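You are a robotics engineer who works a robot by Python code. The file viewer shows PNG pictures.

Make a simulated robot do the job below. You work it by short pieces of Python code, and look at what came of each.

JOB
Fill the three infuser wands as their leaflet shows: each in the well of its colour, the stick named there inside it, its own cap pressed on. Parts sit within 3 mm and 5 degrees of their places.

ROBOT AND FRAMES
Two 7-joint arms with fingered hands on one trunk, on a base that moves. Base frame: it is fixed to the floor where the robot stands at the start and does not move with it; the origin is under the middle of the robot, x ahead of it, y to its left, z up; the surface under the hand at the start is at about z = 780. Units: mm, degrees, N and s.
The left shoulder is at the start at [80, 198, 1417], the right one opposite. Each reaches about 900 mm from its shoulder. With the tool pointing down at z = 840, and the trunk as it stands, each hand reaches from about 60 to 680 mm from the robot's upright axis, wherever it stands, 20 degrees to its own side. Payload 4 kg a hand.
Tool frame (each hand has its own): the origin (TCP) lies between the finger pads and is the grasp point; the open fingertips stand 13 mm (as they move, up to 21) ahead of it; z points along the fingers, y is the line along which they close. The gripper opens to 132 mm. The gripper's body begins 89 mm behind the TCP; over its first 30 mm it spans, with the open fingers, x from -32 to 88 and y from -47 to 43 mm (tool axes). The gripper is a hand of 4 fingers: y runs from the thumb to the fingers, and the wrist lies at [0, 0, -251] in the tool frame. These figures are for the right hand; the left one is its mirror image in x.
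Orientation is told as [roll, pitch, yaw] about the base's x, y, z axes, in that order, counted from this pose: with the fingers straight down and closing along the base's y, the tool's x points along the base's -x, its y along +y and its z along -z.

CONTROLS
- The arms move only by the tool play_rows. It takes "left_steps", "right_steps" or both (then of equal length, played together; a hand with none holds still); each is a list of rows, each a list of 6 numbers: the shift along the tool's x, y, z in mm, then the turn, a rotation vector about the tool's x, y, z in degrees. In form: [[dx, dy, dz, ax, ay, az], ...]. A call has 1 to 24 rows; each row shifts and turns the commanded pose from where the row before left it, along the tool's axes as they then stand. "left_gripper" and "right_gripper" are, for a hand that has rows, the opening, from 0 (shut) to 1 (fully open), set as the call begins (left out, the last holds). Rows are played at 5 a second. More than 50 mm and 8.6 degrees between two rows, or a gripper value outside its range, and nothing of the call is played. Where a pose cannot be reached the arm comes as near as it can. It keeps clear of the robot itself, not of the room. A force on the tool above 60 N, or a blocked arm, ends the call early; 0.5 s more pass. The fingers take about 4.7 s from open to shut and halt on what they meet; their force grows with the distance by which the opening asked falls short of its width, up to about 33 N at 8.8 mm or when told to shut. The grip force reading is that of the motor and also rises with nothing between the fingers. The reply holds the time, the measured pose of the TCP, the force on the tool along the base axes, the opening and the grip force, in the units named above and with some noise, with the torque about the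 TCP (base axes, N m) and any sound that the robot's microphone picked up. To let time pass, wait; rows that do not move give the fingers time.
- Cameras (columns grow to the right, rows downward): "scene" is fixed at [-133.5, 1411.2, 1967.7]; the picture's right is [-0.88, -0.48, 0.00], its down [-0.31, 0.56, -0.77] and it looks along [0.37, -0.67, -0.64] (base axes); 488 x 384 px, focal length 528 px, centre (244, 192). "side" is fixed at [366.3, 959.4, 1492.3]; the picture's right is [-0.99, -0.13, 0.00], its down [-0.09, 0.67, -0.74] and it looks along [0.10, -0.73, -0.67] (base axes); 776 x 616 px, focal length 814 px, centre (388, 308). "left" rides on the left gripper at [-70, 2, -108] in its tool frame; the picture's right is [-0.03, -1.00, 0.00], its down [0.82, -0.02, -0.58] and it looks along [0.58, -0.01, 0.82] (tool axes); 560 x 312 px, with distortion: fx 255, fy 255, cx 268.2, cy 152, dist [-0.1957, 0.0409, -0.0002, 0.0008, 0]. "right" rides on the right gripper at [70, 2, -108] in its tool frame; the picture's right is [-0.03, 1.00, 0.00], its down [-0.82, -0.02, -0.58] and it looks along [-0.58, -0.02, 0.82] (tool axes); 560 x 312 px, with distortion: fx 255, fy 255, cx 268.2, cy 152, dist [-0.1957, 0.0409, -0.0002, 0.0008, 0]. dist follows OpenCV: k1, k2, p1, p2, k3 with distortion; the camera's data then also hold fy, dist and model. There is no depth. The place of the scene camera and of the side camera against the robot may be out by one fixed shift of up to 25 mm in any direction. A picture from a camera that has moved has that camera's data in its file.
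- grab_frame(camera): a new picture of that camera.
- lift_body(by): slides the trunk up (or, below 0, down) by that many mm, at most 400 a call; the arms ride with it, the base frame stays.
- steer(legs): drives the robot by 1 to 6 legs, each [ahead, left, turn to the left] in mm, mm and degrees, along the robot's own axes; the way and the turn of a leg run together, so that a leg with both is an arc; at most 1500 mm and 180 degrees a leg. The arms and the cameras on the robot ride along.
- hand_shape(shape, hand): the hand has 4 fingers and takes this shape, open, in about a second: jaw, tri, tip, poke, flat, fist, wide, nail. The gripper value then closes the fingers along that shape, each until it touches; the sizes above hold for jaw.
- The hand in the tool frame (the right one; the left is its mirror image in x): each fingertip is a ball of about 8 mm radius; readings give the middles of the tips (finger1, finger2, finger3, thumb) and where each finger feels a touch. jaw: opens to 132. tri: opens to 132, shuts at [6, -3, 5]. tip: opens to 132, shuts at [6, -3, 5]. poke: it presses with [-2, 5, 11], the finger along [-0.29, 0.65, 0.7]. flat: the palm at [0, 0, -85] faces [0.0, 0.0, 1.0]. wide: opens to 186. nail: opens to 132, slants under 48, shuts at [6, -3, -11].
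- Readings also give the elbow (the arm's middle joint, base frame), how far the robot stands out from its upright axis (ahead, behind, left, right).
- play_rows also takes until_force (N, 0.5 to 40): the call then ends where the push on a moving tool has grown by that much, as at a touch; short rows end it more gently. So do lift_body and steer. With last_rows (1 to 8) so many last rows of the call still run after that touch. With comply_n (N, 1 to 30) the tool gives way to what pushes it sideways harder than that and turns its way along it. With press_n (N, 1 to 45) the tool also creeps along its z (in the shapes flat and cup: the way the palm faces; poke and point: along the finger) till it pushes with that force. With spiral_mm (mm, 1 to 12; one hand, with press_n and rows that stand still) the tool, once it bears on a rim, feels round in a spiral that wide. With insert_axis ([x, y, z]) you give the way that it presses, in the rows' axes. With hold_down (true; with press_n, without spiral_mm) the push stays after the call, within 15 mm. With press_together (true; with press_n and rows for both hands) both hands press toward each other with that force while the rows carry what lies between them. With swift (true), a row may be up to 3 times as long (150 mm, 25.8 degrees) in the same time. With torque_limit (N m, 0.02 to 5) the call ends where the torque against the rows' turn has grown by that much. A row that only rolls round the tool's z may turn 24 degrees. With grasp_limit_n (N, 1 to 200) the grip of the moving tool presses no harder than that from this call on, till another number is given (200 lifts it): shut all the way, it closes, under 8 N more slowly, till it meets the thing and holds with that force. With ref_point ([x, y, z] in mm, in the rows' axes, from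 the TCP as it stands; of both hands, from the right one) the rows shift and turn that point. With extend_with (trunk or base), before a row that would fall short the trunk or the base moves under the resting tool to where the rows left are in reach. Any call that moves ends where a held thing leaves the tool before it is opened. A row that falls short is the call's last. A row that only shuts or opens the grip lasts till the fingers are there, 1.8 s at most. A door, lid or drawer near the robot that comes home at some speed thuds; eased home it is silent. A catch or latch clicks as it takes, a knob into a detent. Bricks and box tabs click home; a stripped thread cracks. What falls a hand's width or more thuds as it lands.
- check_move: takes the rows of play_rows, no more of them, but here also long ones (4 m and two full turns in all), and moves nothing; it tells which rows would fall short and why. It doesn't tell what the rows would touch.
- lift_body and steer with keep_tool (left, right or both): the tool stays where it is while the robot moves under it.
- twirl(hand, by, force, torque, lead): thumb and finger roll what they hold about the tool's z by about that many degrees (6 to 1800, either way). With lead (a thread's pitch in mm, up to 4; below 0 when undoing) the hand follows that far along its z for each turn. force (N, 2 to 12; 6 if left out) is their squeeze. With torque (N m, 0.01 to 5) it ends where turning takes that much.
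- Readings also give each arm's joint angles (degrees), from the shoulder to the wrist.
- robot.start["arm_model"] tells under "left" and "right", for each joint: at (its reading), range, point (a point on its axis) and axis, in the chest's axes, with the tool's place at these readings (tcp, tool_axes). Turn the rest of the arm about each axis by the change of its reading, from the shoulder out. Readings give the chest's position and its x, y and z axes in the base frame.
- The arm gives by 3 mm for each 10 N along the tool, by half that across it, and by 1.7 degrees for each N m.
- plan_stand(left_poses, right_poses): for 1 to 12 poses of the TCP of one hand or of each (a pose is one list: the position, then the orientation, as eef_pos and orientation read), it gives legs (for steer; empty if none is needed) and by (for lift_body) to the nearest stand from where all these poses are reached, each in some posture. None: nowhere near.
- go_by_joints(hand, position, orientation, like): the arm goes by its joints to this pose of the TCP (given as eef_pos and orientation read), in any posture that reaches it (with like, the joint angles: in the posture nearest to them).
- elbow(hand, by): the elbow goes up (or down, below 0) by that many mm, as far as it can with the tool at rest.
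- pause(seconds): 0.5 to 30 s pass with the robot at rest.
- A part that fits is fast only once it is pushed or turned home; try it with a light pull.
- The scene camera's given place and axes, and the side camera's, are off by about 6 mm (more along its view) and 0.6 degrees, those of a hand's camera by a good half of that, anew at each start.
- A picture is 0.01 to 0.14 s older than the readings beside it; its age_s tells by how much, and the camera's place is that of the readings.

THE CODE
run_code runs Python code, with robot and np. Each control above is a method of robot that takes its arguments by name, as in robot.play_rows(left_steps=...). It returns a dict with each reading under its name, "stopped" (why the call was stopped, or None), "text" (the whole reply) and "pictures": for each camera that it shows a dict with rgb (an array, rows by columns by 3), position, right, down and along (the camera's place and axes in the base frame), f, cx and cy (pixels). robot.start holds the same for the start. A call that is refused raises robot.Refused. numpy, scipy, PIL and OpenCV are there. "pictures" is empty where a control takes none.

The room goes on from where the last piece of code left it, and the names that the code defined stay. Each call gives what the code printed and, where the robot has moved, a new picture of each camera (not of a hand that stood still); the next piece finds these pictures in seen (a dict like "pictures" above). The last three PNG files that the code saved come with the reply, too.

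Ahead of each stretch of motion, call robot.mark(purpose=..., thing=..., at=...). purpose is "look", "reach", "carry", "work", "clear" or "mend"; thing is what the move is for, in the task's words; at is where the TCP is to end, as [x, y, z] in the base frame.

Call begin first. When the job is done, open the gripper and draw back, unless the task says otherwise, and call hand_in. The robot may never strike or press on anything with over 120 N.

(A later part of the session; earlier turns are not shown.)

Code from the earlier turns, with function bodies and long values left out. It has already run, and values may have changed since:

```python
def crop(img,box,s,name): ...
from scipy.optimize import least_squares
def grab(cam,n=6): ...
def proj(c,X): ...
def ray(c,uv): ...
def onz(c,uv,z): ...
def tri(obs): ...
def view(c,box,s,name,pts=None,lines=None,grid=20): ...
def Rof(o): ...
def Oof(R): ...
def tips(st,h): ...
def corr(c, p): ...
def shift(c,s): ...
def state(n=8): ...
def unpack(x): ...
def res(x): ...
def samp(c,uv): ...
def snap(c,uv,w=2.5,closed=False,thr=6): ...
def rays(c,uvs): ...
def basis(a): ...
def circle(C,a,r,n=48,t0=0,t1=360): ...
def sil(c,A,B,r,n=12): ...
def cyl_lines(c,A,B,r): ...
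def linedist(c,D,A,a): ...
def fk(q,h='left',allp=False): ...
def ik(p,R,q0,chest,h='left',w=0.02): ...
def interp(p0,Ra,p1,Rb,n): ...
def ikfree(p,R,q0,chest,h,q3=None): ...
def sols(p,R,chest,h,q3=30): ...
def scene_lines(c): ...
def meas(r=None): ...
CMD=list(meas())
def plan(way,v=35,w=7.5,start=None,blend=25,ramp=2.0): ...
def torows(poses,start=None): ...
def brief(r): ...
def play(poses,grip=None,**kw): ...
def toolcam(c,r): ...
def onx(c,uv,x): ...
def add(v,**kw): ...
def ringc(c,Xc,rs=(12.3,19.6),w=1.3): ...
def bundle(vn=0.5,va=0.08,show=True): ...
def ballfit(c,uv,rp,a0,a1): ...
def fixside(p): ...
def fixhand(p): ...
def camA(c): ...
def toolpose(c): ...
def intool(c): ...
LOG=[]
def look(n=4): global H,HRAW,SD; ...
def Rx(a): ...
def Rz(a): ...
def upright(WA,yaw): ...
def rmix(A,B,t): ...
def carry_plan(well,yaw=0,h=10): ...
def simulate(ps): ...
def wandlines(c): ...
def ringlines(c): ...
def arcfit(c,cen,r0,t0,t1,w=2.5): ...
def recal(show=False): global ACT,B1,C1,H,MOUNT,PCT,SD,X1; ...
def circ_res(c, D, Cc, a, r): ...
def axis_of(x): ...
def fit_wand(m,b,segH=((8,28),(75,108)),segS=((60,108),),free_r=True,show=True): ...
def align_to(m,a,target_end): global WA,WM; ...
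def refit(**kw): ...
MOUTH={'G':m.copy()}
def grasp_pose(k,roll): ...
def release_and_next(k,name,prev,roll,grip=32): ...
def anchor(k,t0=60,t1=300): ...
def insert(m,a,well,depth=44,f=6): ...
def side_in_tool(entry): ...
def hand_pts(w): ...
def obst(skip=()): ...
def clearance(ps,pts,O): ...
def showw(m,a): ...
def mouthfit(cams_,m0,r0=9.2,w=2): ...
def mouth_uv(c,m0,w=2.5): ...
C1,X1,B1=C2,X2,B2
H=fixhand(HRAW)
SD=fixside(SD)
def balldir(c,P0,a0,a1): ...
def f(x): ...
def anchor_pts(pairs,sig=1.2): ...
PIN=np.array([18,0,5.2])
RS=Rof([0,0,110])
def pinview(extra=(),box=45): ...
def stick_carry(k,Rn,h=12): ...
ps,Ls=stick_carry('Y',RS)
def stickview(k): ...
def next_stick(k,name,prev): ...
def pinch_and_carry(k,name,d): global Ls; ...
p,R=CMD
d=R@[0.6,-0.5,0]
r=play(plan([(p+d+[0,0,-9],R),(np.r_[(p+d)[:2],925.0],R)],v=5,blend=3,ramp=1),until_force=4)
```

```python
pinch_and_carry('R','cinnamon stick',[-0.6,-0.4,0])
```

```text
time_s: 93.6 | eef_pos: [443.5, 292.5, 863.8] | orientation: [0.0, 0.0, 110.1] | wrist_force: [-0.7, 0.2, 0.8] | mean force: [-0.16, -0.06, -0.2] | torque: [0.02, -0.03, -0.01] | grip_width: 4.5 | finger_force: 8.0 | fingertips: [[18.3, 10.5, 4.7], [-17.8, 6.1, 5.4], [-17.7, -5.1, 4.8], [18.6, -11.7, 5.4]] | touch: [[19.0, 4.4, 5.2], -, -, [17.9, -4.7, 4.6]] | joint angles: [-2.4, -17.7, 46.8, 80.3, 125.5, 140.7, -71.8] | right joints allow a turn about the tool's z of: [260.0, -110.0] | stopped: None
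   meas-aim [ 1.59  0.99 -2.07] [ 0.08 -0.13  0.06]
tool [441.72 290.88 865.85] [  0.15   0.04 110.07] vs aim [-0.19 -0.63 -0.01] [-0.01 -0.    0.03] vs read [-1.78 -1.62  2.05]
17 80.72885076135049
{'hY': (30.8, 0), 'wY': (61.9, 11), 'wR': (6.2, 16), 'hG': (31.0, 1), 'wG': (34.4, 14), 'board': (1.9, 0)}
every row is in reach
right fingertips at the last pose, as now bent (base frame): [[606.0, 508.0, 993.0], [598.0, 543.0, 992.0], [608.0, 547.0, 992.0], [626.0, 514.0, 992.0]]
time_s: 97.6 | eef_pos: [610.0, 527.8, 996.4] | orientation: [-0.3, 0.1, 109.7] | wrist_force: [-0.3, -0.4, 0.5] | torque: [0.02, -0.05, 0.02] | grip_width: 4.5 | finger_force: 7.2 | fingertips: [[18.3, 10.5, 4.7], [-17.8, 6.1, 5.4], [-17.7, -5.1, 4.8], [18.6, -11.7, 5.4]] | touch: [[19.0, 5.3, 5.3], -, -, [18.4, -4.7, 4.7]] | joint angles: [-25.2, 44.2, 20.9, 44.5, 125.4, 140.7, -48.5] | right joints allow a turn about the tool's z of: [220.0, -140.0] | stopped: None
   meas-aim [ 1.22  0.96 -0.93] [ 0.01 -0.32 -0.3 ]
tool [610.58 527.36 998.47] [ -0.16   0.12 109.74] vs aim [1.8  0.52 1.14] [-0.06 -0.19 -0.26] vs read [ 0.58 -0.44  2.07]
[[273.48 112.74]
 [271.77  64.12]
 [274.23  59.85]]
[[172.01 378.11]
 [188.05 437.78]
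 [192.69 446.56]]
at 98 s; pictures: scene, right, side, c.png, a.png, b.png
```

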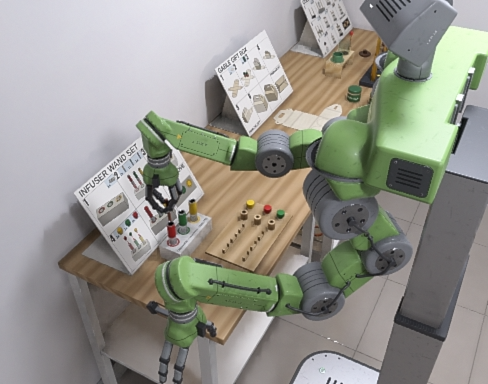

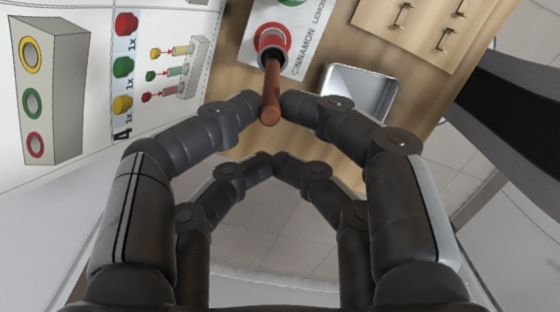

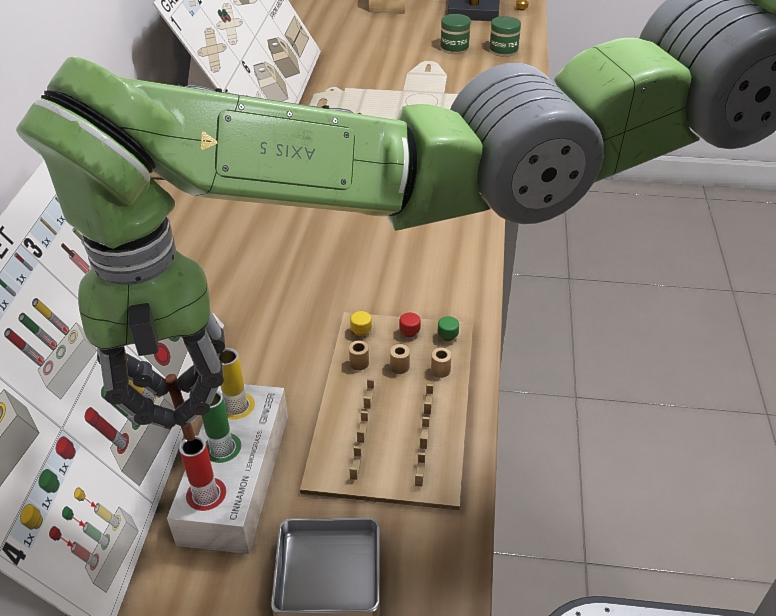

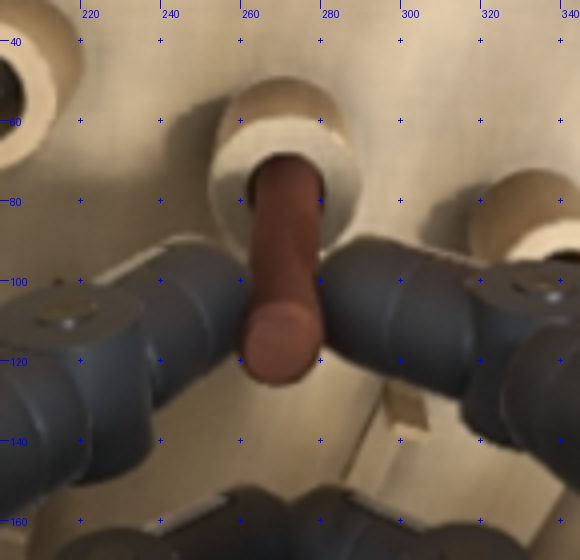

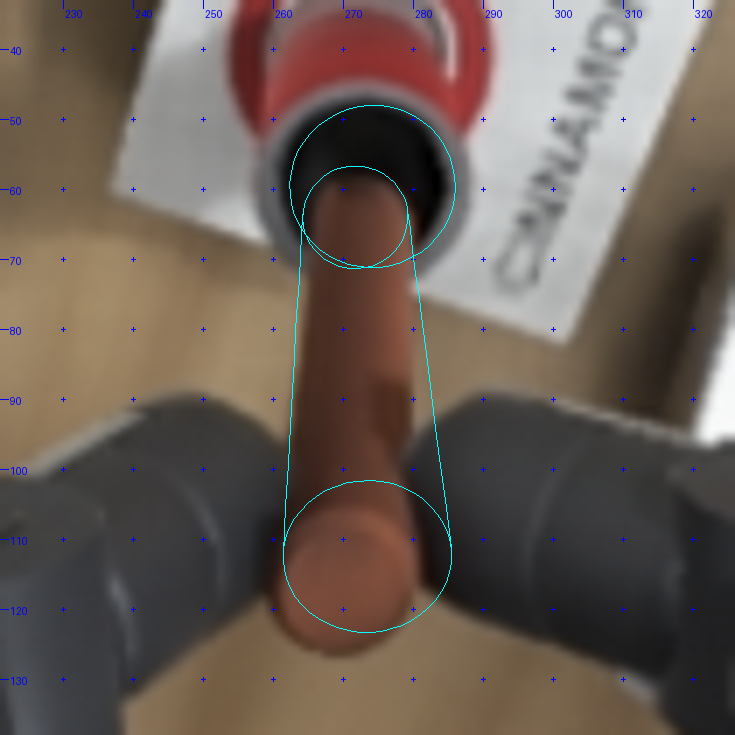

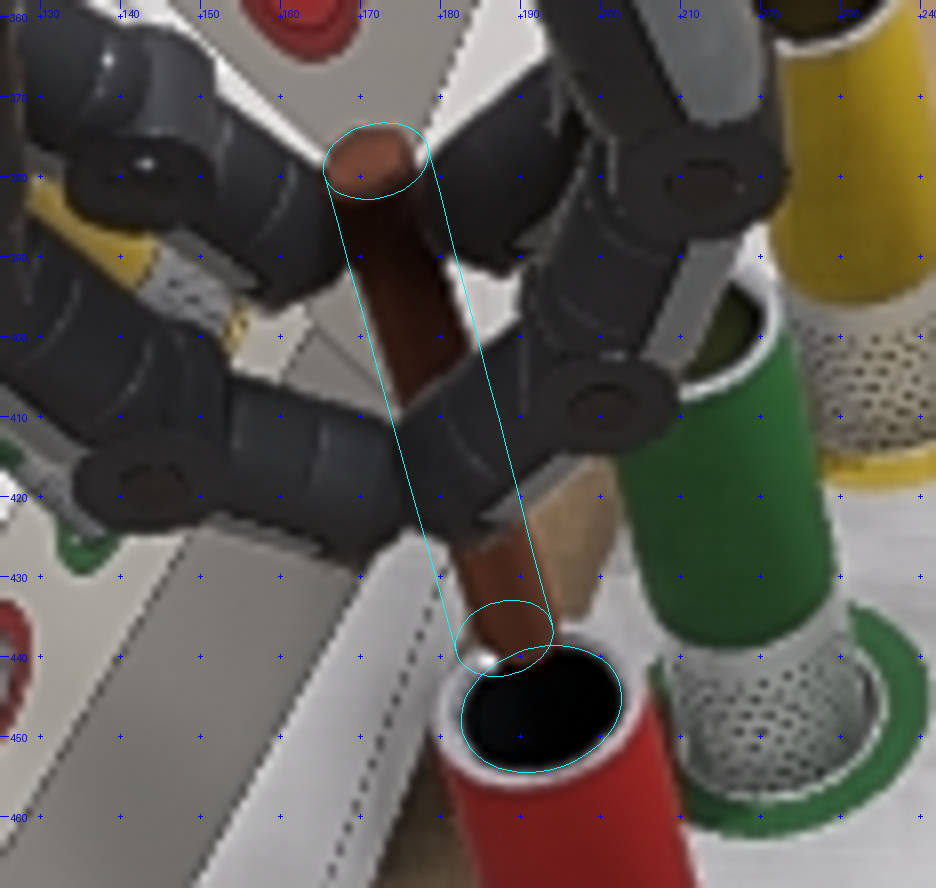

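```python
p,R=CMD; d=R@[0.6,0.6,0]; d2=R@[0.6,2.0,0]
r=play(plan([(p+d+[0,0,-8],R),(np.r_[(p+d2)[:2],925.0],R)],v=5,blend=3,ramp=1),until_force=4); look(3)
if not r['stopped']:
    p,R=CMD
    robot.mark(purpose='clear',thing='cinnamon stick',at=(p+[0,0,20]).round(0).tolist())
    r=play([(p,R)],grip=21); look(5); view(H,(200,30,345,170),4,'c.png')
def cyl_sdf(Q,c,rr,ztop):
    dr=np.linalg.norm(Q[:,:2]-c[:2],axis=1)-rr; dz=Q[:,2]-ztop
    return np.hypot(np.maximum(dr,0),np.maximum(dz,0))+np.minimum(np.maximum(dr,dz),0)
def clear2(p,R,w,O):
    pts=hand_pts(w); Q=p+pts[:,:3]@R.T
    return {k:round(float((cyl_sdf(Q,*o)-pts[:,3]).min()),1) for k,o in O.items()}
PF=np.array([-18,0,5.2])
for k,left in [('R','GY'),('G','Y'),('Y','')]:
    O={'h'+j:(X1['st'+j],12,815) for j in 'YRG'}; O.update({'c'+j:(X1['cap'+j],13.3,811.5) for j in left})
    for yaw in (90,100,110,115,120,125,130,140,150):
        Rt=Rof([0,0,yaw]); print(k,yaw,clear2(X1['cap'+k]-[0,0,6.7]-Rt@PF,Rt,35,O))
for yaw in (110,125,135,145,155):
    Rt=Rof([0,0,yaw]); O={'R':(MOUTH['R'],13.3,921),'Y':(MOUTH['Y'],12,907)}
    print(yaw,[clear2(MOUTH['G']+[0,0,4]-Rt@PF,Rt,w,O) for w in (5,24,35)])
c=fixhand(LOG[5][0]); view(c,(90,70,230,125),9,'a.png',grid=0)
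view(SD,(340,300,470,345),10,'b.png',grid=10)
```

```text
time_s: 101.2 | eef_pos: [608.2, 525.9, 923.0] | orientation: [-0.3, 0.1, 109.7] | wrist_force: [-0.5, -0.7, 0.6] | torque: [0.0, 0.0, -0.02] | grip_width: 4.4 | finger_force: 7.4 | fingertips: [[18.0, 11.5, 4.7], [-17.8, 6.1, 5.4], [-17.7, -5.1, 4.8], [19.0, -11.4, 4.3]] | touch: [[18.8, 5.3, 5.6], -, -, [18.8, -4.8, 3.5]] | joint angles: [-25.1, 44.2, 11.3, 45.6, 135.7, 125.5, -38.2] | right joints allow a turn about the tool's z of: [210.0, -140.0] | stopped: None
   meas-aim [-0.7  -0.22 -2.  ] [ 0.06 -0.13 -0.04]
tool [607.54 525.96 924.69] [ -0.22   0.1  109.69] vs aim [-1.36 -0.16 -0.31] [ 0.04 -0.05 -0.05] vs read [-0.66  0.06  1.69]
time_s: 102.7 | eef_pos: [608.3, 526.0, 923.3] | orientation: [-0.4, 0.1, 109.7] | wrist_force: [0.3, 0.1, 0.9] | mean force: [0.18, -0.08, -0.26] | torque: [0.01, 0.01, -0.01] | grip_width: 21.1 | finger_force: 0.0 | fingertips: [[17.6, 17.6, 4.4], [-17.9, 18.3, 4.4], [-18.9, -19.0, 6.4], [19.3, -18.7, 5.2]] | joint angles: [-25.2, 44.2, 11.3, 45.6, 135.7, 125.5, -38.2] | right joints allow a turn about the tool's z of: [210.0, -140.0] | stopped: None
   meas-aim [ 0.76  0.04 -1.39] [ 0.06 -0.17  0.01]
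tool [607.52 526.06 924.98] [ -0.26   0.11 109.68] vs aim [-0.01  0.1   0.28] [-0.   -0.04 -0.01] vs read [-0.78  0.06  1.68]
R 90 {'hY': 42.6, 'hR': 44.1, 'hG': 40.5, 'cG': -5.7, 'cY': 3.7}
R 100 {'hY': 35.9, 'hR': 39.8, 'hG': 47.2, 'cG': -4.3, 'cY': 3.8}
R 110 {'hY': 29.8, 'hR': 35.2, 'hG': 52.6, 'cG': -0.4, 'cY': 6.4}
R 115 {'hY': 27.2, 'hR': 32.3, 'hG': 54.8, 'cG': 2.1, 'cY': 4.1}
R 120 {'hY': 25.0, 'hR': 29.2, 'hG': 56.9, 'cG': 4.9, 'cY': 0.8}
R 125 {'hY': 23.2, 'hR': 25.9, 'hG': 59.1, 'cG': 7.8, 'cY': -2.1}
R 130 {'hY': 22.0, 'hR': 22.6, 'hG': 57.5, 'cG': 10.7, 'cY': -4.5}
R 140 {'hY': 21.4, 'hR': 15.7, 'hG': 53.2, 'cG': 16.5, 'cY': -7.3}
R 150 {'hY': 23.1, 'hR': 9.5, 'hG': 48.1, 'cG': 21.6, 'cY': -6.0}
G 90 {'hY': 65.0, 'hR': 40.7, 'hG': 43.1, 'cY': 47.1}
G 100 {'hY': 60.2, 'hR': 34.1, 'hG': 38.8, 'cY': 47.8}
G 110 {'hY': 57.1, 'hR': 28.0, 'hG': 34.3, 'cY': 41.8}
G 115 {'hY': 56.3, 'hR': 25.4, 'hG': 31.7, 'cY': 39.1}
G 120 {'hY': 56.0, 'hR': 23.1, 'hG': 28.7, 'cY': 37.1}
G 125 {'hY': 56.3, 'hR': 21.4, 'hG': 25.5, 'cY': 35.6}
G 130 {'hY': 55.6, 'hR': 20.2, 'hG': 22.2, 'cY': 34.9}
G 140 {'hY': 49.4, 'hR': 19.6, 'hG': 15.4, 'cY': 35.8}
G 150 {'hY': 45.4, 'hR': 21.4, 'hG': 8.9, 'cY': 39.4}
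Y 90 {'hY': 39.8, 'hR': 37.9, 'hG': 63.6}
Y 100 {'hY': 40.8, 'hR': 44.8, 'hG': 69.5}
Y 110 {'hY': 36.6, 'hR': 51.6, 'hG': 76.2}
Y 115 {'hY': 34.4, 'hR': 54.6, 'hG': 79.8}
Y 120 {'hY': 32.2, 'hR': 57.0, 'hG': 83.4}
Y 125 {'hY': 29.7, 'hR': 59.2, 'hG': 87.0}
Y 130 {'hY': 26.9, 'hR': 61.4, 'hG': 90.5}
Y 140 {'hY': 20.5, 'hR': 61.1, 'hG': 97.2}
Y 150 {'hY': 13.8, 'hR': 56.7, 'hG': 101.8}
110 [{'R': 33.2, 'Y': 1.6}, {'R': 33.7, 'Y': -0.3}, {'R': 34.1, 'Y': 0.5}]
125 [{'R': 27.0, 'Y': 4.7}, {'R': 26.2, 'Y': -1.1}, {'R': 26.3, 'Y': -3.5}]
135 [{'R': 22.7, 'Y': 8.1}, {'R': 20.4, 'Y': 1.6}, {'R': 19.8, 'Y': -2.1}]
145 [{'R': 18.5, 'Y': 12.2}, {'R': 14.6, 'Y': 5.7}, {'R': 13.1, 'Y': 2.0}]
155 [{'R': 14.9, 'Y': 17.1}, {'R': 9.4, 'Y': 10.9}, {'R': 6.7, 'Y': 7.3}]
at 103 s; pictures: scene, right, side, c.png, a.png, b.png
```

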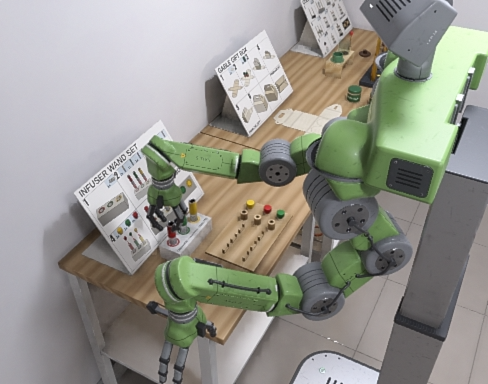

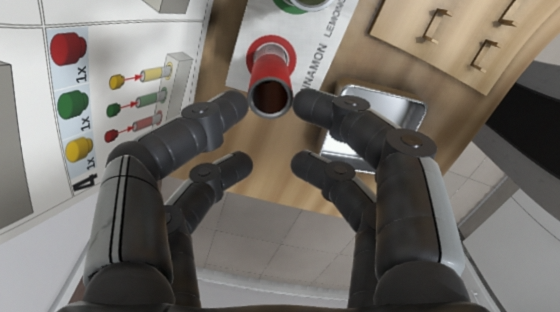

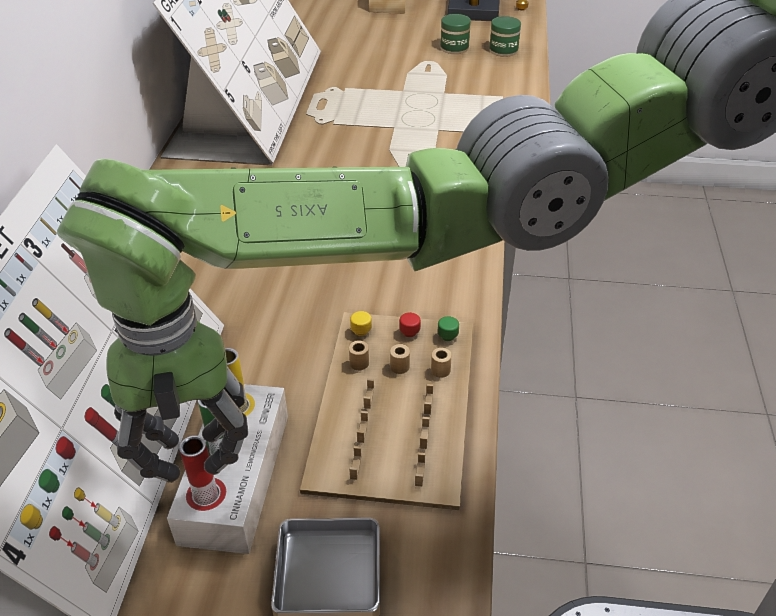

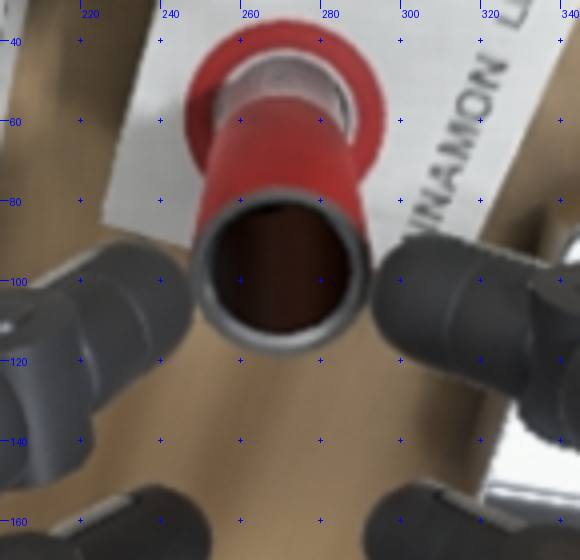

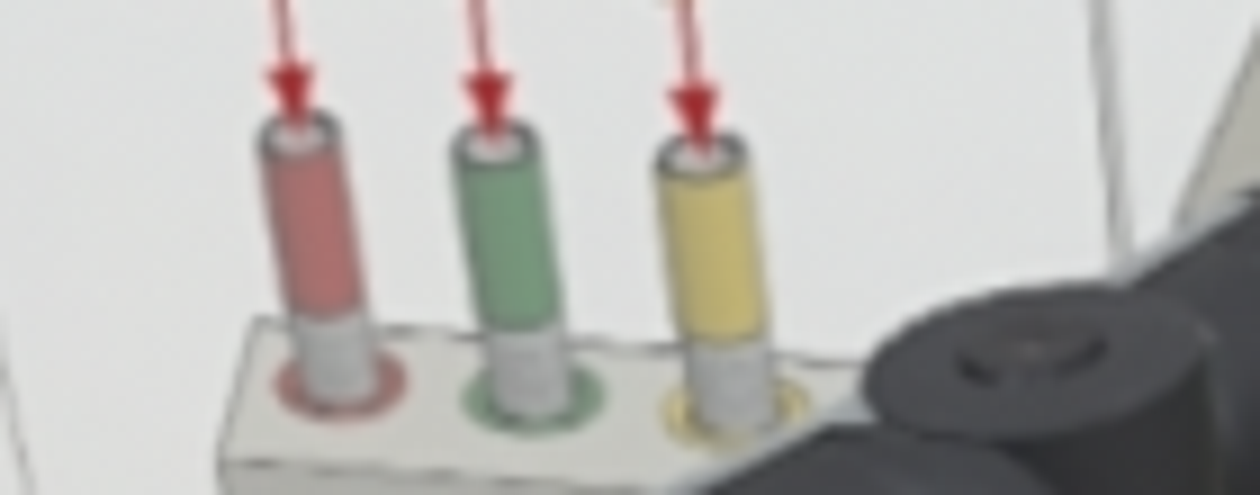

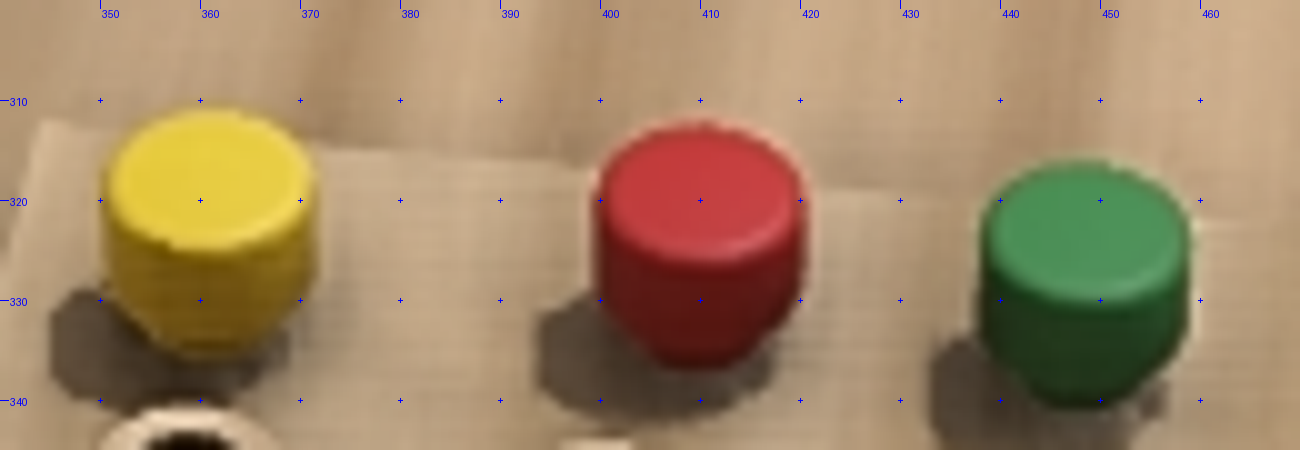

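```python
for yaw in (150,155,160,165,170,180):
    Rt=Rof([0,0,yaw]); O={'R':(MOUTH['R'],13.3,921),'Y':(MOUTH['Y'],13.3,921)}
    print(yaw,[clear2(MOUTH['G']+[0,0,6]-Rt@PF,Rt,w,O) for w in (15,24,33)])
def zc(C,r,t0=0,t1=360,n=40):
    t=np.radians(np.linspace(t0,t1,n)); return np.array(C)+r*np.stack([np.cos(t),np.sin(t),0*t],1)
def capfit(views,T0,rc=13.2,hh=13.5,free=True,w=(2.2,1.3,1.0),prior=1e-3):
    # outline: far arc of the top edge (0.6 under the top) and the two sides; near arc of the head's lower edge where asked
    x=np.r_[T0,rc,hh]
    for ww in w:
        ob=[];oc=[]
        for c,low in views:
            d=c['position']-x[:3]; az=np.degrees(np.arctan2(d[1],d[0]))
            p=snap(c,proj(c,zc(x[:3]-[0,0,.6],x[3],az+100,az+260,24)),ww); oc.append((c,rays(c,p),0))
            for L in sil(c,x[:3]-[0,0,2],x[:3]-[0,0,11],x[3],6):
                p=snap(c,proj(c,L),ww)
                if len(p): ob.append((c,rays(c,p)))
            if low: p=snap(c,proj(c,zc(x[:3]-[0,0,x[4]],x[3],az-80,az+80,24)),ww); oc.append((c,rays(c,p),1))
        f=lambda x:np.concatenate([linedist(c,D,x[:3],[0,0,1])-x[3] for c,D in ob]+[circ_res(c,D,x[:3]-[0,0,x[4] if l else .6],[0,0,1],x[3]) for c,D,l in oc]+[(x[3:]-[rc,hh])*(0.01 if free else 30),(x[:3]-T0)*prior])
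        x=least_squares(f,x,loss='soft_l1',f_scale=.2).x
    return x
for k in 'RG': print(k,X1['cap'+k],capfit([(SD,False),(C1['r6'],True)],X1['cap'+k]))
print('Y',X1['capY'],capfit([(SD,False),(C1['r5'],False),(C1['r2'],False),(C1['right'],True)],X1['capY']))
i=[j for j,e in enumerate(LOG) if abs(e[2]['time_s']-52.3)<.2][0]
view(fixhand(LOG[i][0]),(150,65,290,115),9,'a.png',grid=0)
L=[]
for k in 'YRG':
    T=X1['cap'+k]; L+=[proj(SD,zc(T-[0,0,.6],13.3)),proj(SD,zc(T-[0,0,14],13.3,10,190)),proj(SD,zc(T-[0,0,23],9,10,190))]
view(SD,(340,300,470,345),10,'b.png',grid=10,lines=L)
c=C1['r5'];T=X1['capY']; view(c,(380,15,450,85),12,'c.png',lines=[proj(c,zc(T-[0,0,.6],13.3)),proj(c,zc(T-[0,0,14],13.3,-20,160)),proj(c,zc(T-[0,0,23],9,-20,160))])
```

```text
150 [{'R': 14.7, 'Y': 1.8}, {'R': 12.5, 'Y': -1.2}, {'R': 10.9, 'Y': -4.2}]
155 [{'R': 12.7, 'Y': 4.7}, {'R': 10.1, 'Y': 1.8}, {'R': 8.0, 'Y': -1.0}]
160 [{'R': 11.0, 'Y': 8.1}, {'R': 8.0, 'Y': 5.1}, {'R': 5.5, 'Y': 2.5}]
165 [{'R': 9.5, 'Y': 9.0}, {'R': 6.2, 'Y': 5.7}, {'R': 3.4, 'Y': 3.0}]
170 [{'R': 8.5, 'Y': 7.9}, {'R': 4.9, 'Y': 4.4}, {'R': 1.9, 'Y': 1.5}]
180 [{'R': 7.6, 'Y': 7.0}, {'R': 3.8, 'Y': 3.3}, {'R': 0.8, 'Y': 0.3}]
R [441.67 212.98 811.43] [441.75 213.08 811.48  13.41  12.66]
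G [393.1  214.45 811.43] [393.26 214.61 812.34  13.31  13.51]
Y [503.75 217.7  811.43] [503.51 218.71 812.86  13.    14.38]
at 103 s; pictures: a.png, b.png, c.png
```

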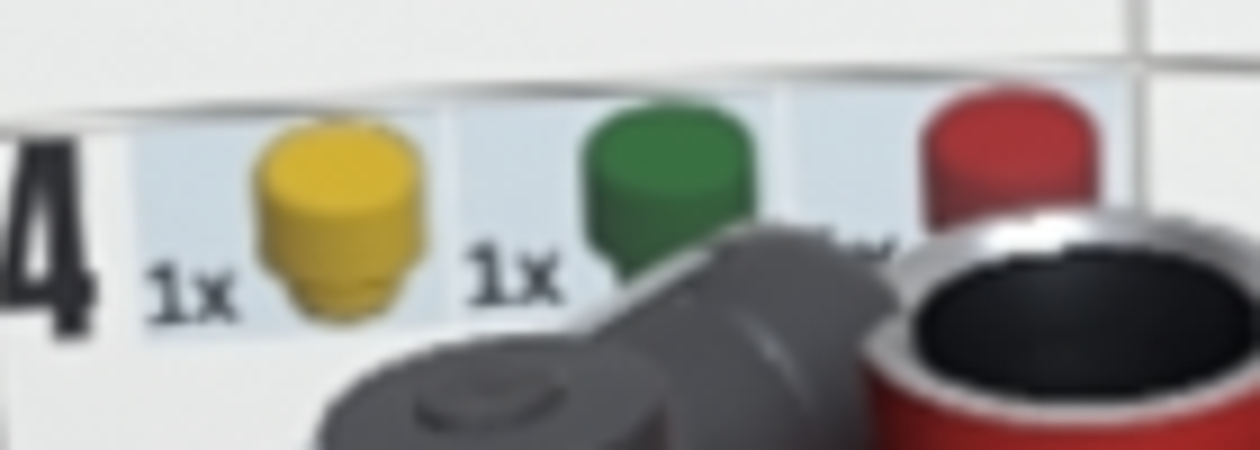

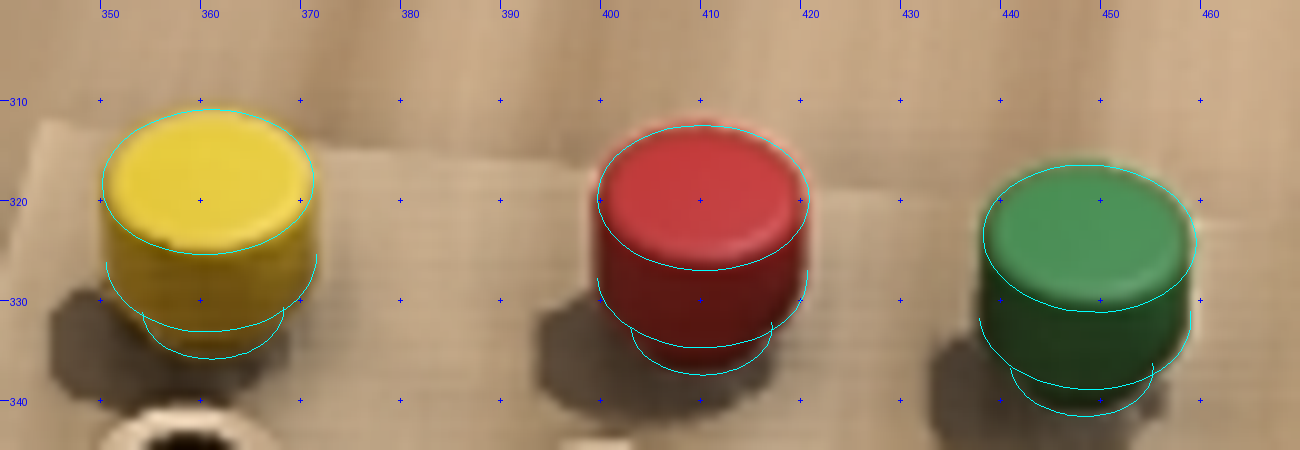

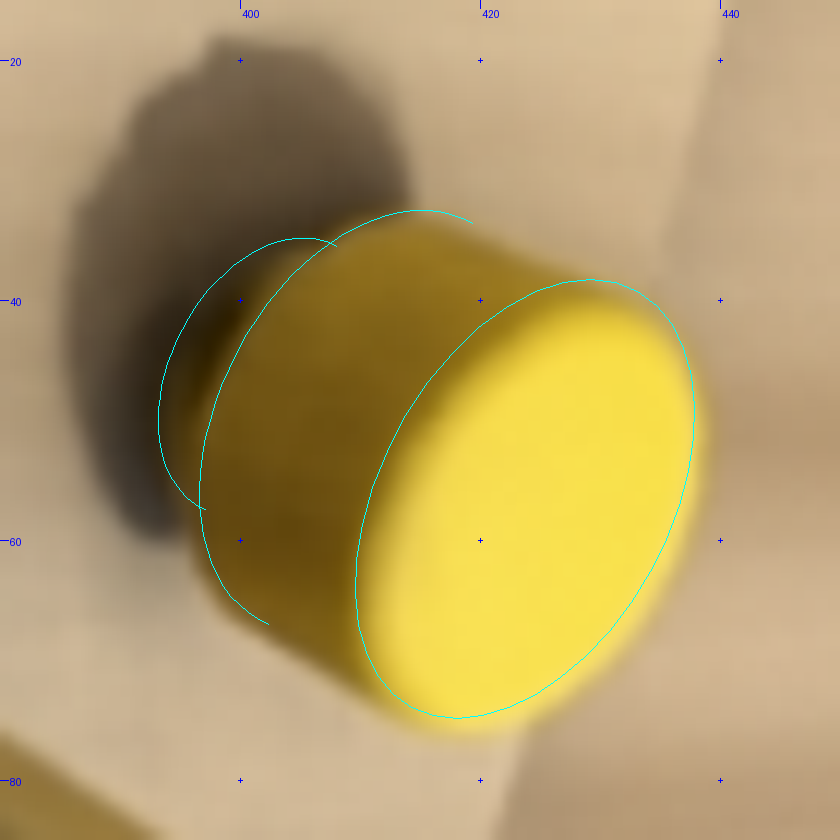

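```python
CAP={'R':np.array([441.8,213.2,811.9]),'G':np.array([393.4,214.4,811.9]),'Y':np.array([503.7,218.0,811.9])}
RC=Rof([0,0,148]); PF=np.array([-18,0,5.2]); GD=6.5
p,R=CMD
pg=CAP['G']-[0,0,GD]-RC@PF
ps=plan([(p+[-10,-6,22],R),(pg+[30,35,95],rmix(R,RC,.9)),(pg+[0,0,50],RC),(pg+[0,0,24],RC)],v=28,w=6,blend=[20,40,12],ramp=3)
print(len(ps),clearance(ps,hand_pts(36),obst(['stY','stG','stR'])))
ck=robot.check_move(right_steps=torows(ps+[(pg,RC)])); print(ck['text'])
def caplines(c,T,a=(0,0,1)):
    a=np.array(a,float); return cyl_lines(c,T-.8*a,T-13.8*a,13.3)+[proj(c,circle(T-23.6*a,a,7.3))]
if 'every row' in ck['text']:
    robot.mark(purpose='reach',thing='green cap',at=pg.round(0).tolist())
    r=play(ps,grip=37); look(6)
    view(H,(130,0,400,220),5,'a.png',lines=sum([caplines(H,CAP[k])[2:3] for k in 'GRY'],[]),grid=10)
```

```text
18 {'hY': (56.7, 17), 'wY': (35.3, 6), 'hR': (35.0, 17), 'wR': (13.4, 0), 'hG': (24.3, 17), 'wG': (18.4, 4), 'board': (34.6, 17)}
every row is in reach
right fingertips at the last pose, as now bent (base frame): [[417.0, 180.0, 804.0], [386.0, 199.0, 804.0], [406.0, 231.0, 803.0], [437.0, 211.0, 804.0]]
time_s: 106.9 | eef_pos: [410.4, 205.5, 833.0] | orientation: [-0.1, 0.1, 148.3] | wrist_force: [-0.4, -0.3, -1.0] | torque: [-0.01, -0.02, -0.01] | grip_width: 36.2 | finger_force: 0.1 | fingertips: [[17.9, 25.7, 4.4], [-17.1, 26.0, 5.7], [-17.7, -25.8, 6.3], [19.3, -26.8, 5.7]] | joint angles: [12.4, -24.2, 47.3, 80.9, 132.5, 130.8, -117.7] | right joints allow a turn about the tool's z of: [300.0, -60.0] | stopped: None
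   meas-aim [ 1.74  0.64 -1.6 ] [ 0.03 -0.14  0.3 ]
tool [410.37 204.31 833.55] [  0.03   0.13 148.34] vs aim [ 1.71 -0.55 -1.05] [-0.09 -0.1   0.34] vs read [-0.03 -1.19  0.55]
at 107 s; pictures: scene, right, side, a.png
```

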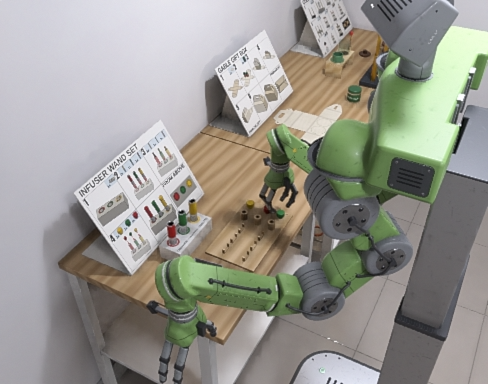

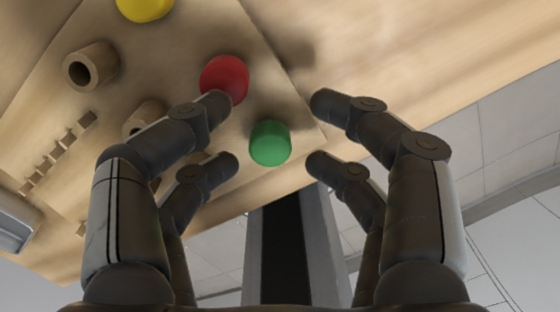

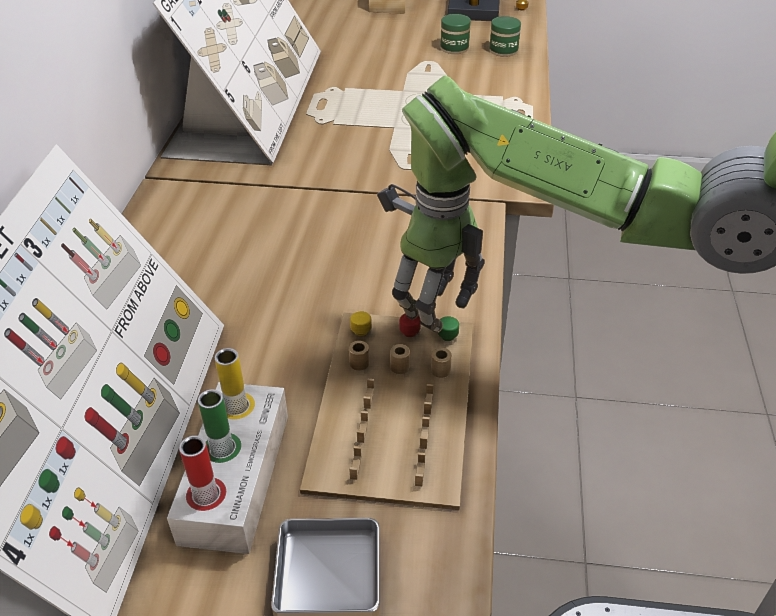

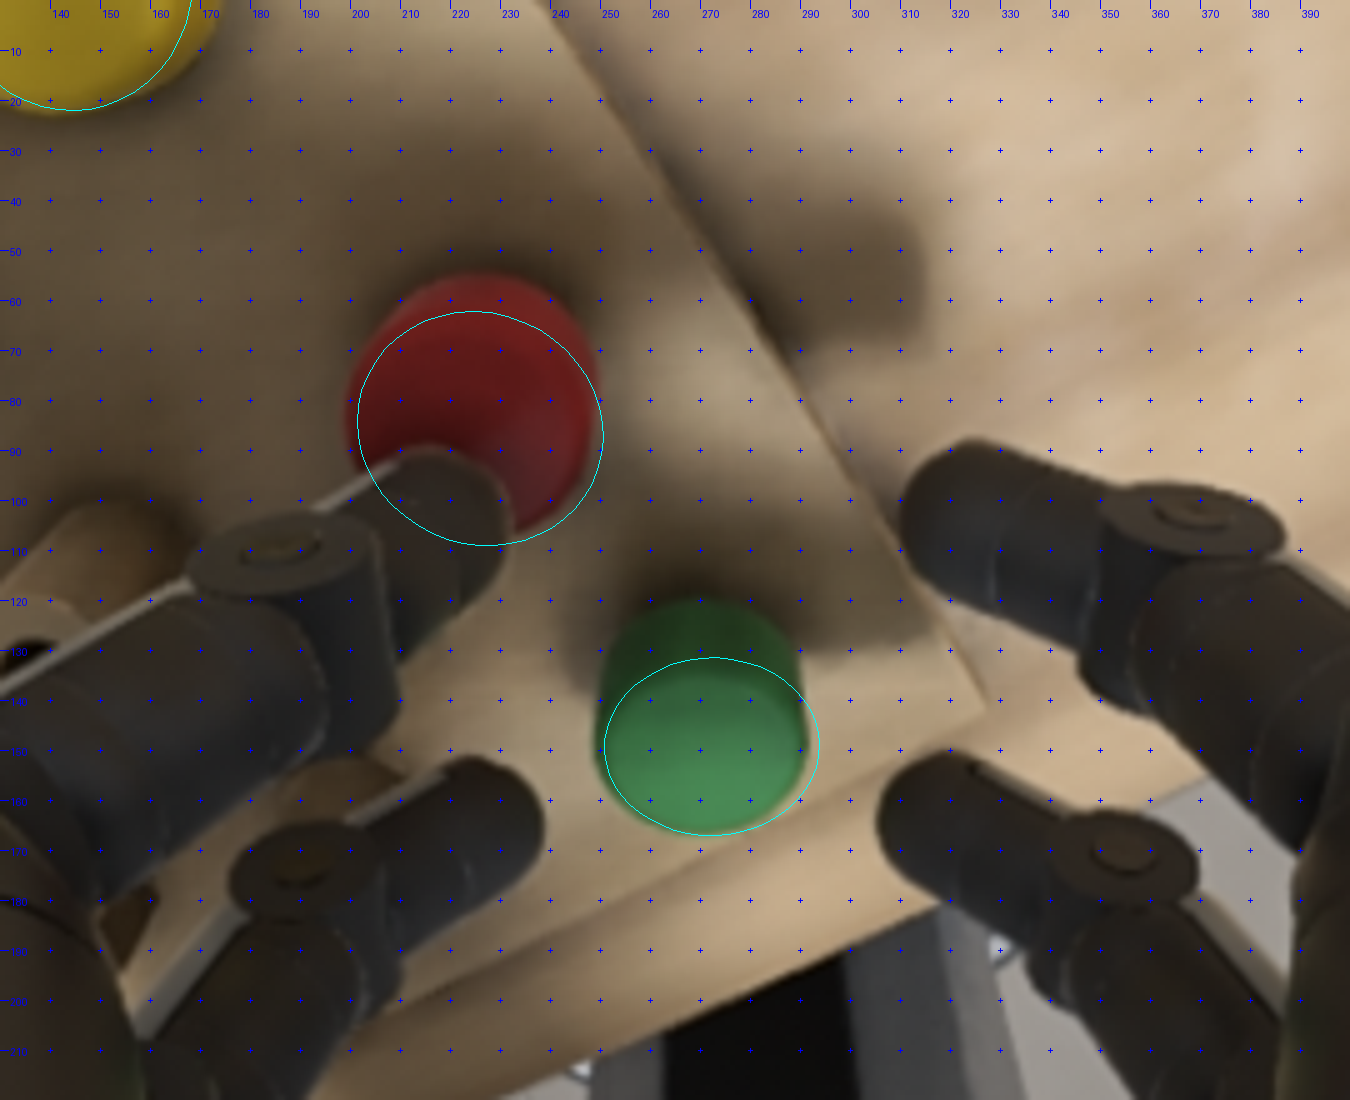

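```python
def capfit1(c,T0,low=True,w=(3,1.8,1.2)):
    # one view, height held
    x=capfit([(c,low)],T0,rc=13.3,hh=13.8,free=False,w=w,prior=np.array([1e-3,1e-3,30])); return x[:3]
Tg=capfit1(H,CAP['G']+CMD[1]@[0,-1.3,0]); print(Tg,Tg-CAP['G'])
anchor_pts([(CAP['G'],proj(H,Tg)[0]),(X1['b_fr'],(327,142))])
O={'h'+j:(X1['st'+j],12,815) for j in 'YRG'}; O.update({'c'+j:(CAP[j],13.3,812) for j in 'RYG'})
for yaw in (148,155,160):
    Rt=Rof([0,0,yaw]); print(yaw,clear2(CAP['G']-[0,0,GD]-Rt@PIN,Rt,37,O))
RC=Rof([0,0,155]); pg=CAP['G']-[0,0,GD]-RC@PIN
ps=plan([(pg+[0,0,24],RC),(pg,RC)],v=10,w=4,blend=6,ramp=2)
for q in ps: print(q[0],min(clear2(*q,37,O).items(),key=lambda t:t[1]))
```

```text
[394.66 215.19 811.9 ] [ 1.26  0.79 -0.  ]
anchor [-1.09 -0.91  0.59]
148 {'hY': 63.5, 'hR': 20.1, 'hG': -3.2, 'cR': 20.4, 'cY': 72.0, 'cG': 5.0}
155 {'hY': 67.5, 'hR': 22.4, 'hG': 1.7, 'cR': 23.6, 'cY': 77.0, 'cG': 5.0}
160 {'hY': 70.8, 'hR': 24.7, 'hG': 3.5, 'cR': 25.9, 'cY': 80.6, 'cG': 5.0}
[406.19 205.18 834.18] ('cR', 9.2)
[399.24 209.2  834.28] ('cR', 9.7)
[391.52 213.67 834.39] ('cR', 14.0)
[383.79 218.13 834.5 ] ('cG', 13.9)
[377.38 221.84 831.09] ('cG', 11.1)
[377.09 222.01 822.2 ] ('cG', 6.0)
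[377.09 222.01 814.17] ('hG', 3.9)
[377.09 222.01 810.6 ] ('hG', 1.7)
at 107 s; pictures: none, as the robot has not moved
```

```python
RC=Rof([0,0,160]); pg=CAP['G']-[0,0,GD]-RC@PIN
ps=plan([(pg+[0,0,25],RC),(pg,RC)],v=8,w=4,blend=4,ramp=2)
for q in ps: print(q[0],min(clear2(*q,36,O).items(),key=lambda t:t[1]))
robot.mark(purpose='reach',thing='green cap',at=pg.round(0).tolist())
r=play(ps); look(6)
def cap_in_tool(T0):
    T=capfit1(H,T0); t=CMD[1].T@(T-CMD[0]); print('cap',T,'in tool',t)
    u=proj(H,T)[0].astype(int); view(H,(u[0]-80,u[1]-70,u[0]+80,u[1]+60),6,'a.png',lines=caplines(H,T),grid=10); return t
t=cap_in_tool(CAP['G'])
u=proj(SD,CAP['G'])[0].astype(int); view(SD,(u[0]-45,u[1]-45,u[0]+60,u[1]+45),9,'b.png',pts=proj(SD,CMD[0]+np.array(r['right_fingertips'])@CMD[1].T),grid=10)
```

```text
[406.47 204.87 834.26] ('cR', 9.3)
[400.13 208.19 834.54] ('cR', 9.8)
[393.08 211.87 834.86] ('cR', 13.6)
[386.04 215.56 835.17] ('cG', 14.3)
[379.   219.24 835.38] ('cG', 14.0)
[376.49 220.56 828.9 ] ('cG', 9.3)
[376.49 220.56 820.94] ('cG', 5.1)
[376.49 220.56 813.78] ('cG', 4.5)
[376.49 220.56 810.6 ] ('hG', 3.8)
time_s: 109.1 | eef_pos: [377.5, 222.0, 810.3] | orientation: [-0.2, -0.3, 159.7] | wrist_force: [-0.2, 0.5, -0.1] | torque: [0.01, -0.02, 0.0] | grip_width: 36.2 | finger_force: 0.0 | fingertips: [[17.9, 25.7, 4.4], [-17.1, 26.0, 5.7], [-17.7, -25.8, 6.3], [19.3, -26.8, 5.7]] | joint angles: [10.7, -30.0, 45.7, 84.7, 136.2, 125.3, -123.9] | right joints allow a turn about the tool's z of: [300.0, -50.0] | stopped: None
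   meas-aim [ 1.01  1.44 -0.3 ] [ 0.29  0.21 -0.3 ]
tool [378.92 220.38 810.58] [ -0.07  -0.3  159.64] vs aim [ 2.43 -0.18 -0.02] [ 0.17  0.26 -0.36] vs read [ 1.42 -1.62  0.28]
cap [395.02 214.49 811.9 ] in tool [17.14 -0.08 -1.41]
at 109 s; pictures: scene, right, side, a.png, b.png
```

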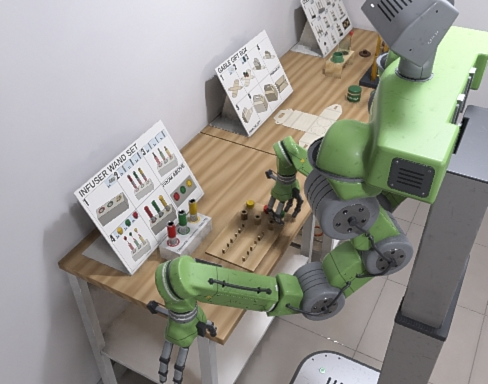

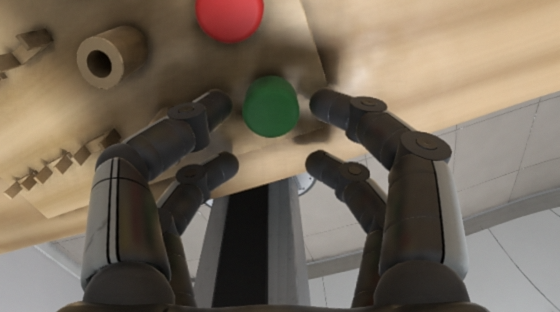

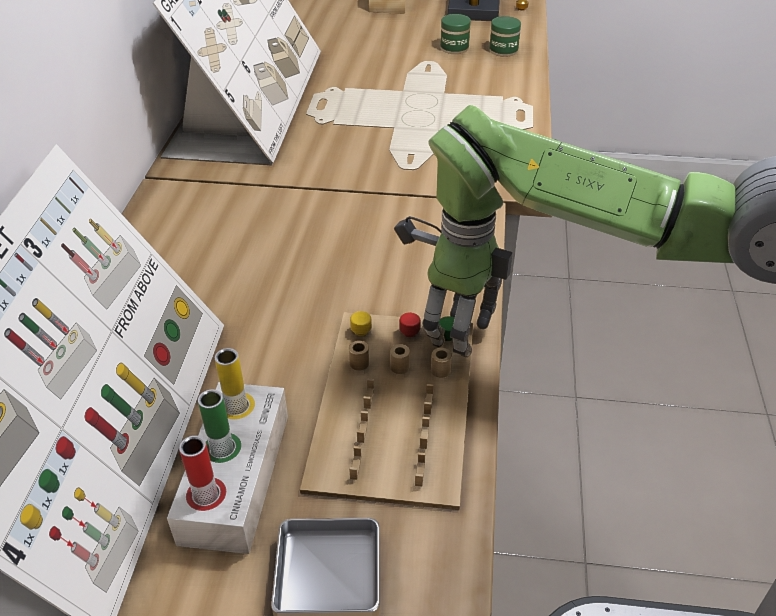

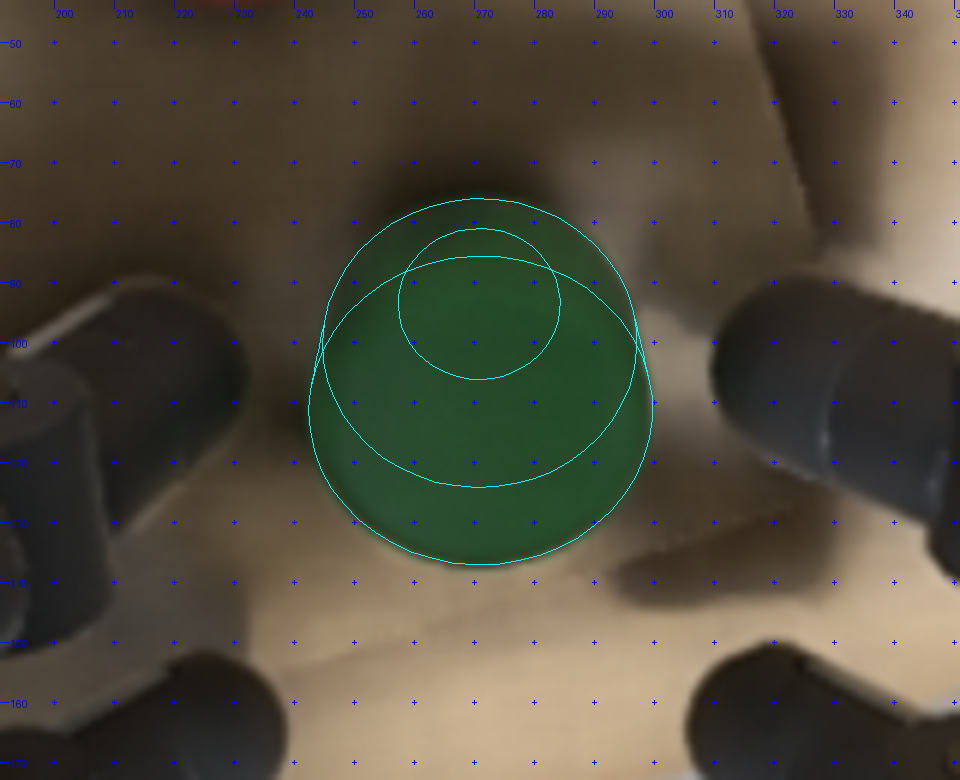

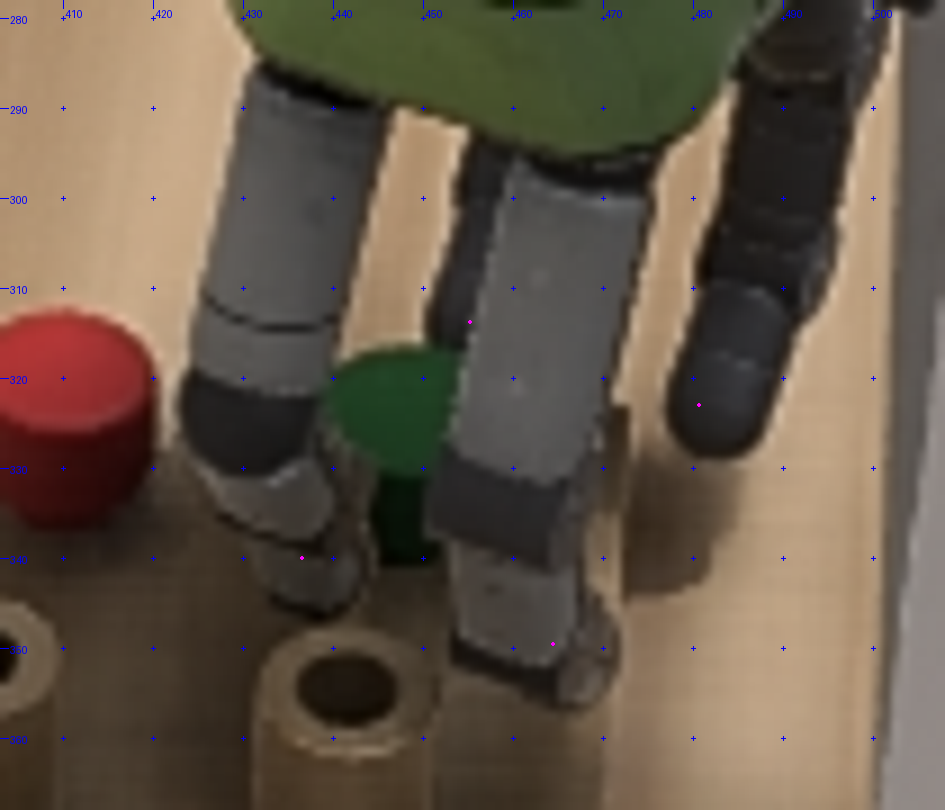

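```python
p,R=CMD
r=play([(p+R@[-1.0,0,0],R)]*7,grip=0,grasp_limit_n=20); look(5)
t=cap_in_tool(CMD[0]+CMD[1]@[18,0,-1.4])
```

```text
time_s: 110.9 | eef_pos: [376.4, 222.4, 810.4] | orientation: [-0.2, -0.2, 159.7] | wrist_force: [0.6, 0.1, -0.3] | mean force: [0.01, 0.12, 0.09] | torque: [0.02, -0.01, -0.01] | grip_width: 15.6 | finger_force: 5.9 | fingertips: [[18.2, 20.8, 4.0], [-17.5, 7.1, 4.8], [-18.4, -5.4, 5.3], [19.1, -16.9, 4.6]] | touch: [[18.0, 14.8, 4.2], -, -, [17.7, -10.5, 4.5]] | joint angles: [10.6, -30.2, 45.7, 85.0, 136.1, 125.4, -123.9] | right joints allow a turn about the tool's z of: [300.0, -50.0] | stopped: None
   meas-aim [-1.58  1.67 -0.19] [ 0.09 -0.14  0.06]
tool [378.45 220.78 812.79] [ -0.18  -0.23 159.6 ] vs aim [0.47 0.05 2.2 ] [ 0.08 -0.11 -0.04] vs read [ 2.05 -1.62  2.39]
cap [394.31 212.98 814.12] in tool [17.59  1.78 -1.4 ]
at 111 s; pictures: scene, right, side, a.png
```

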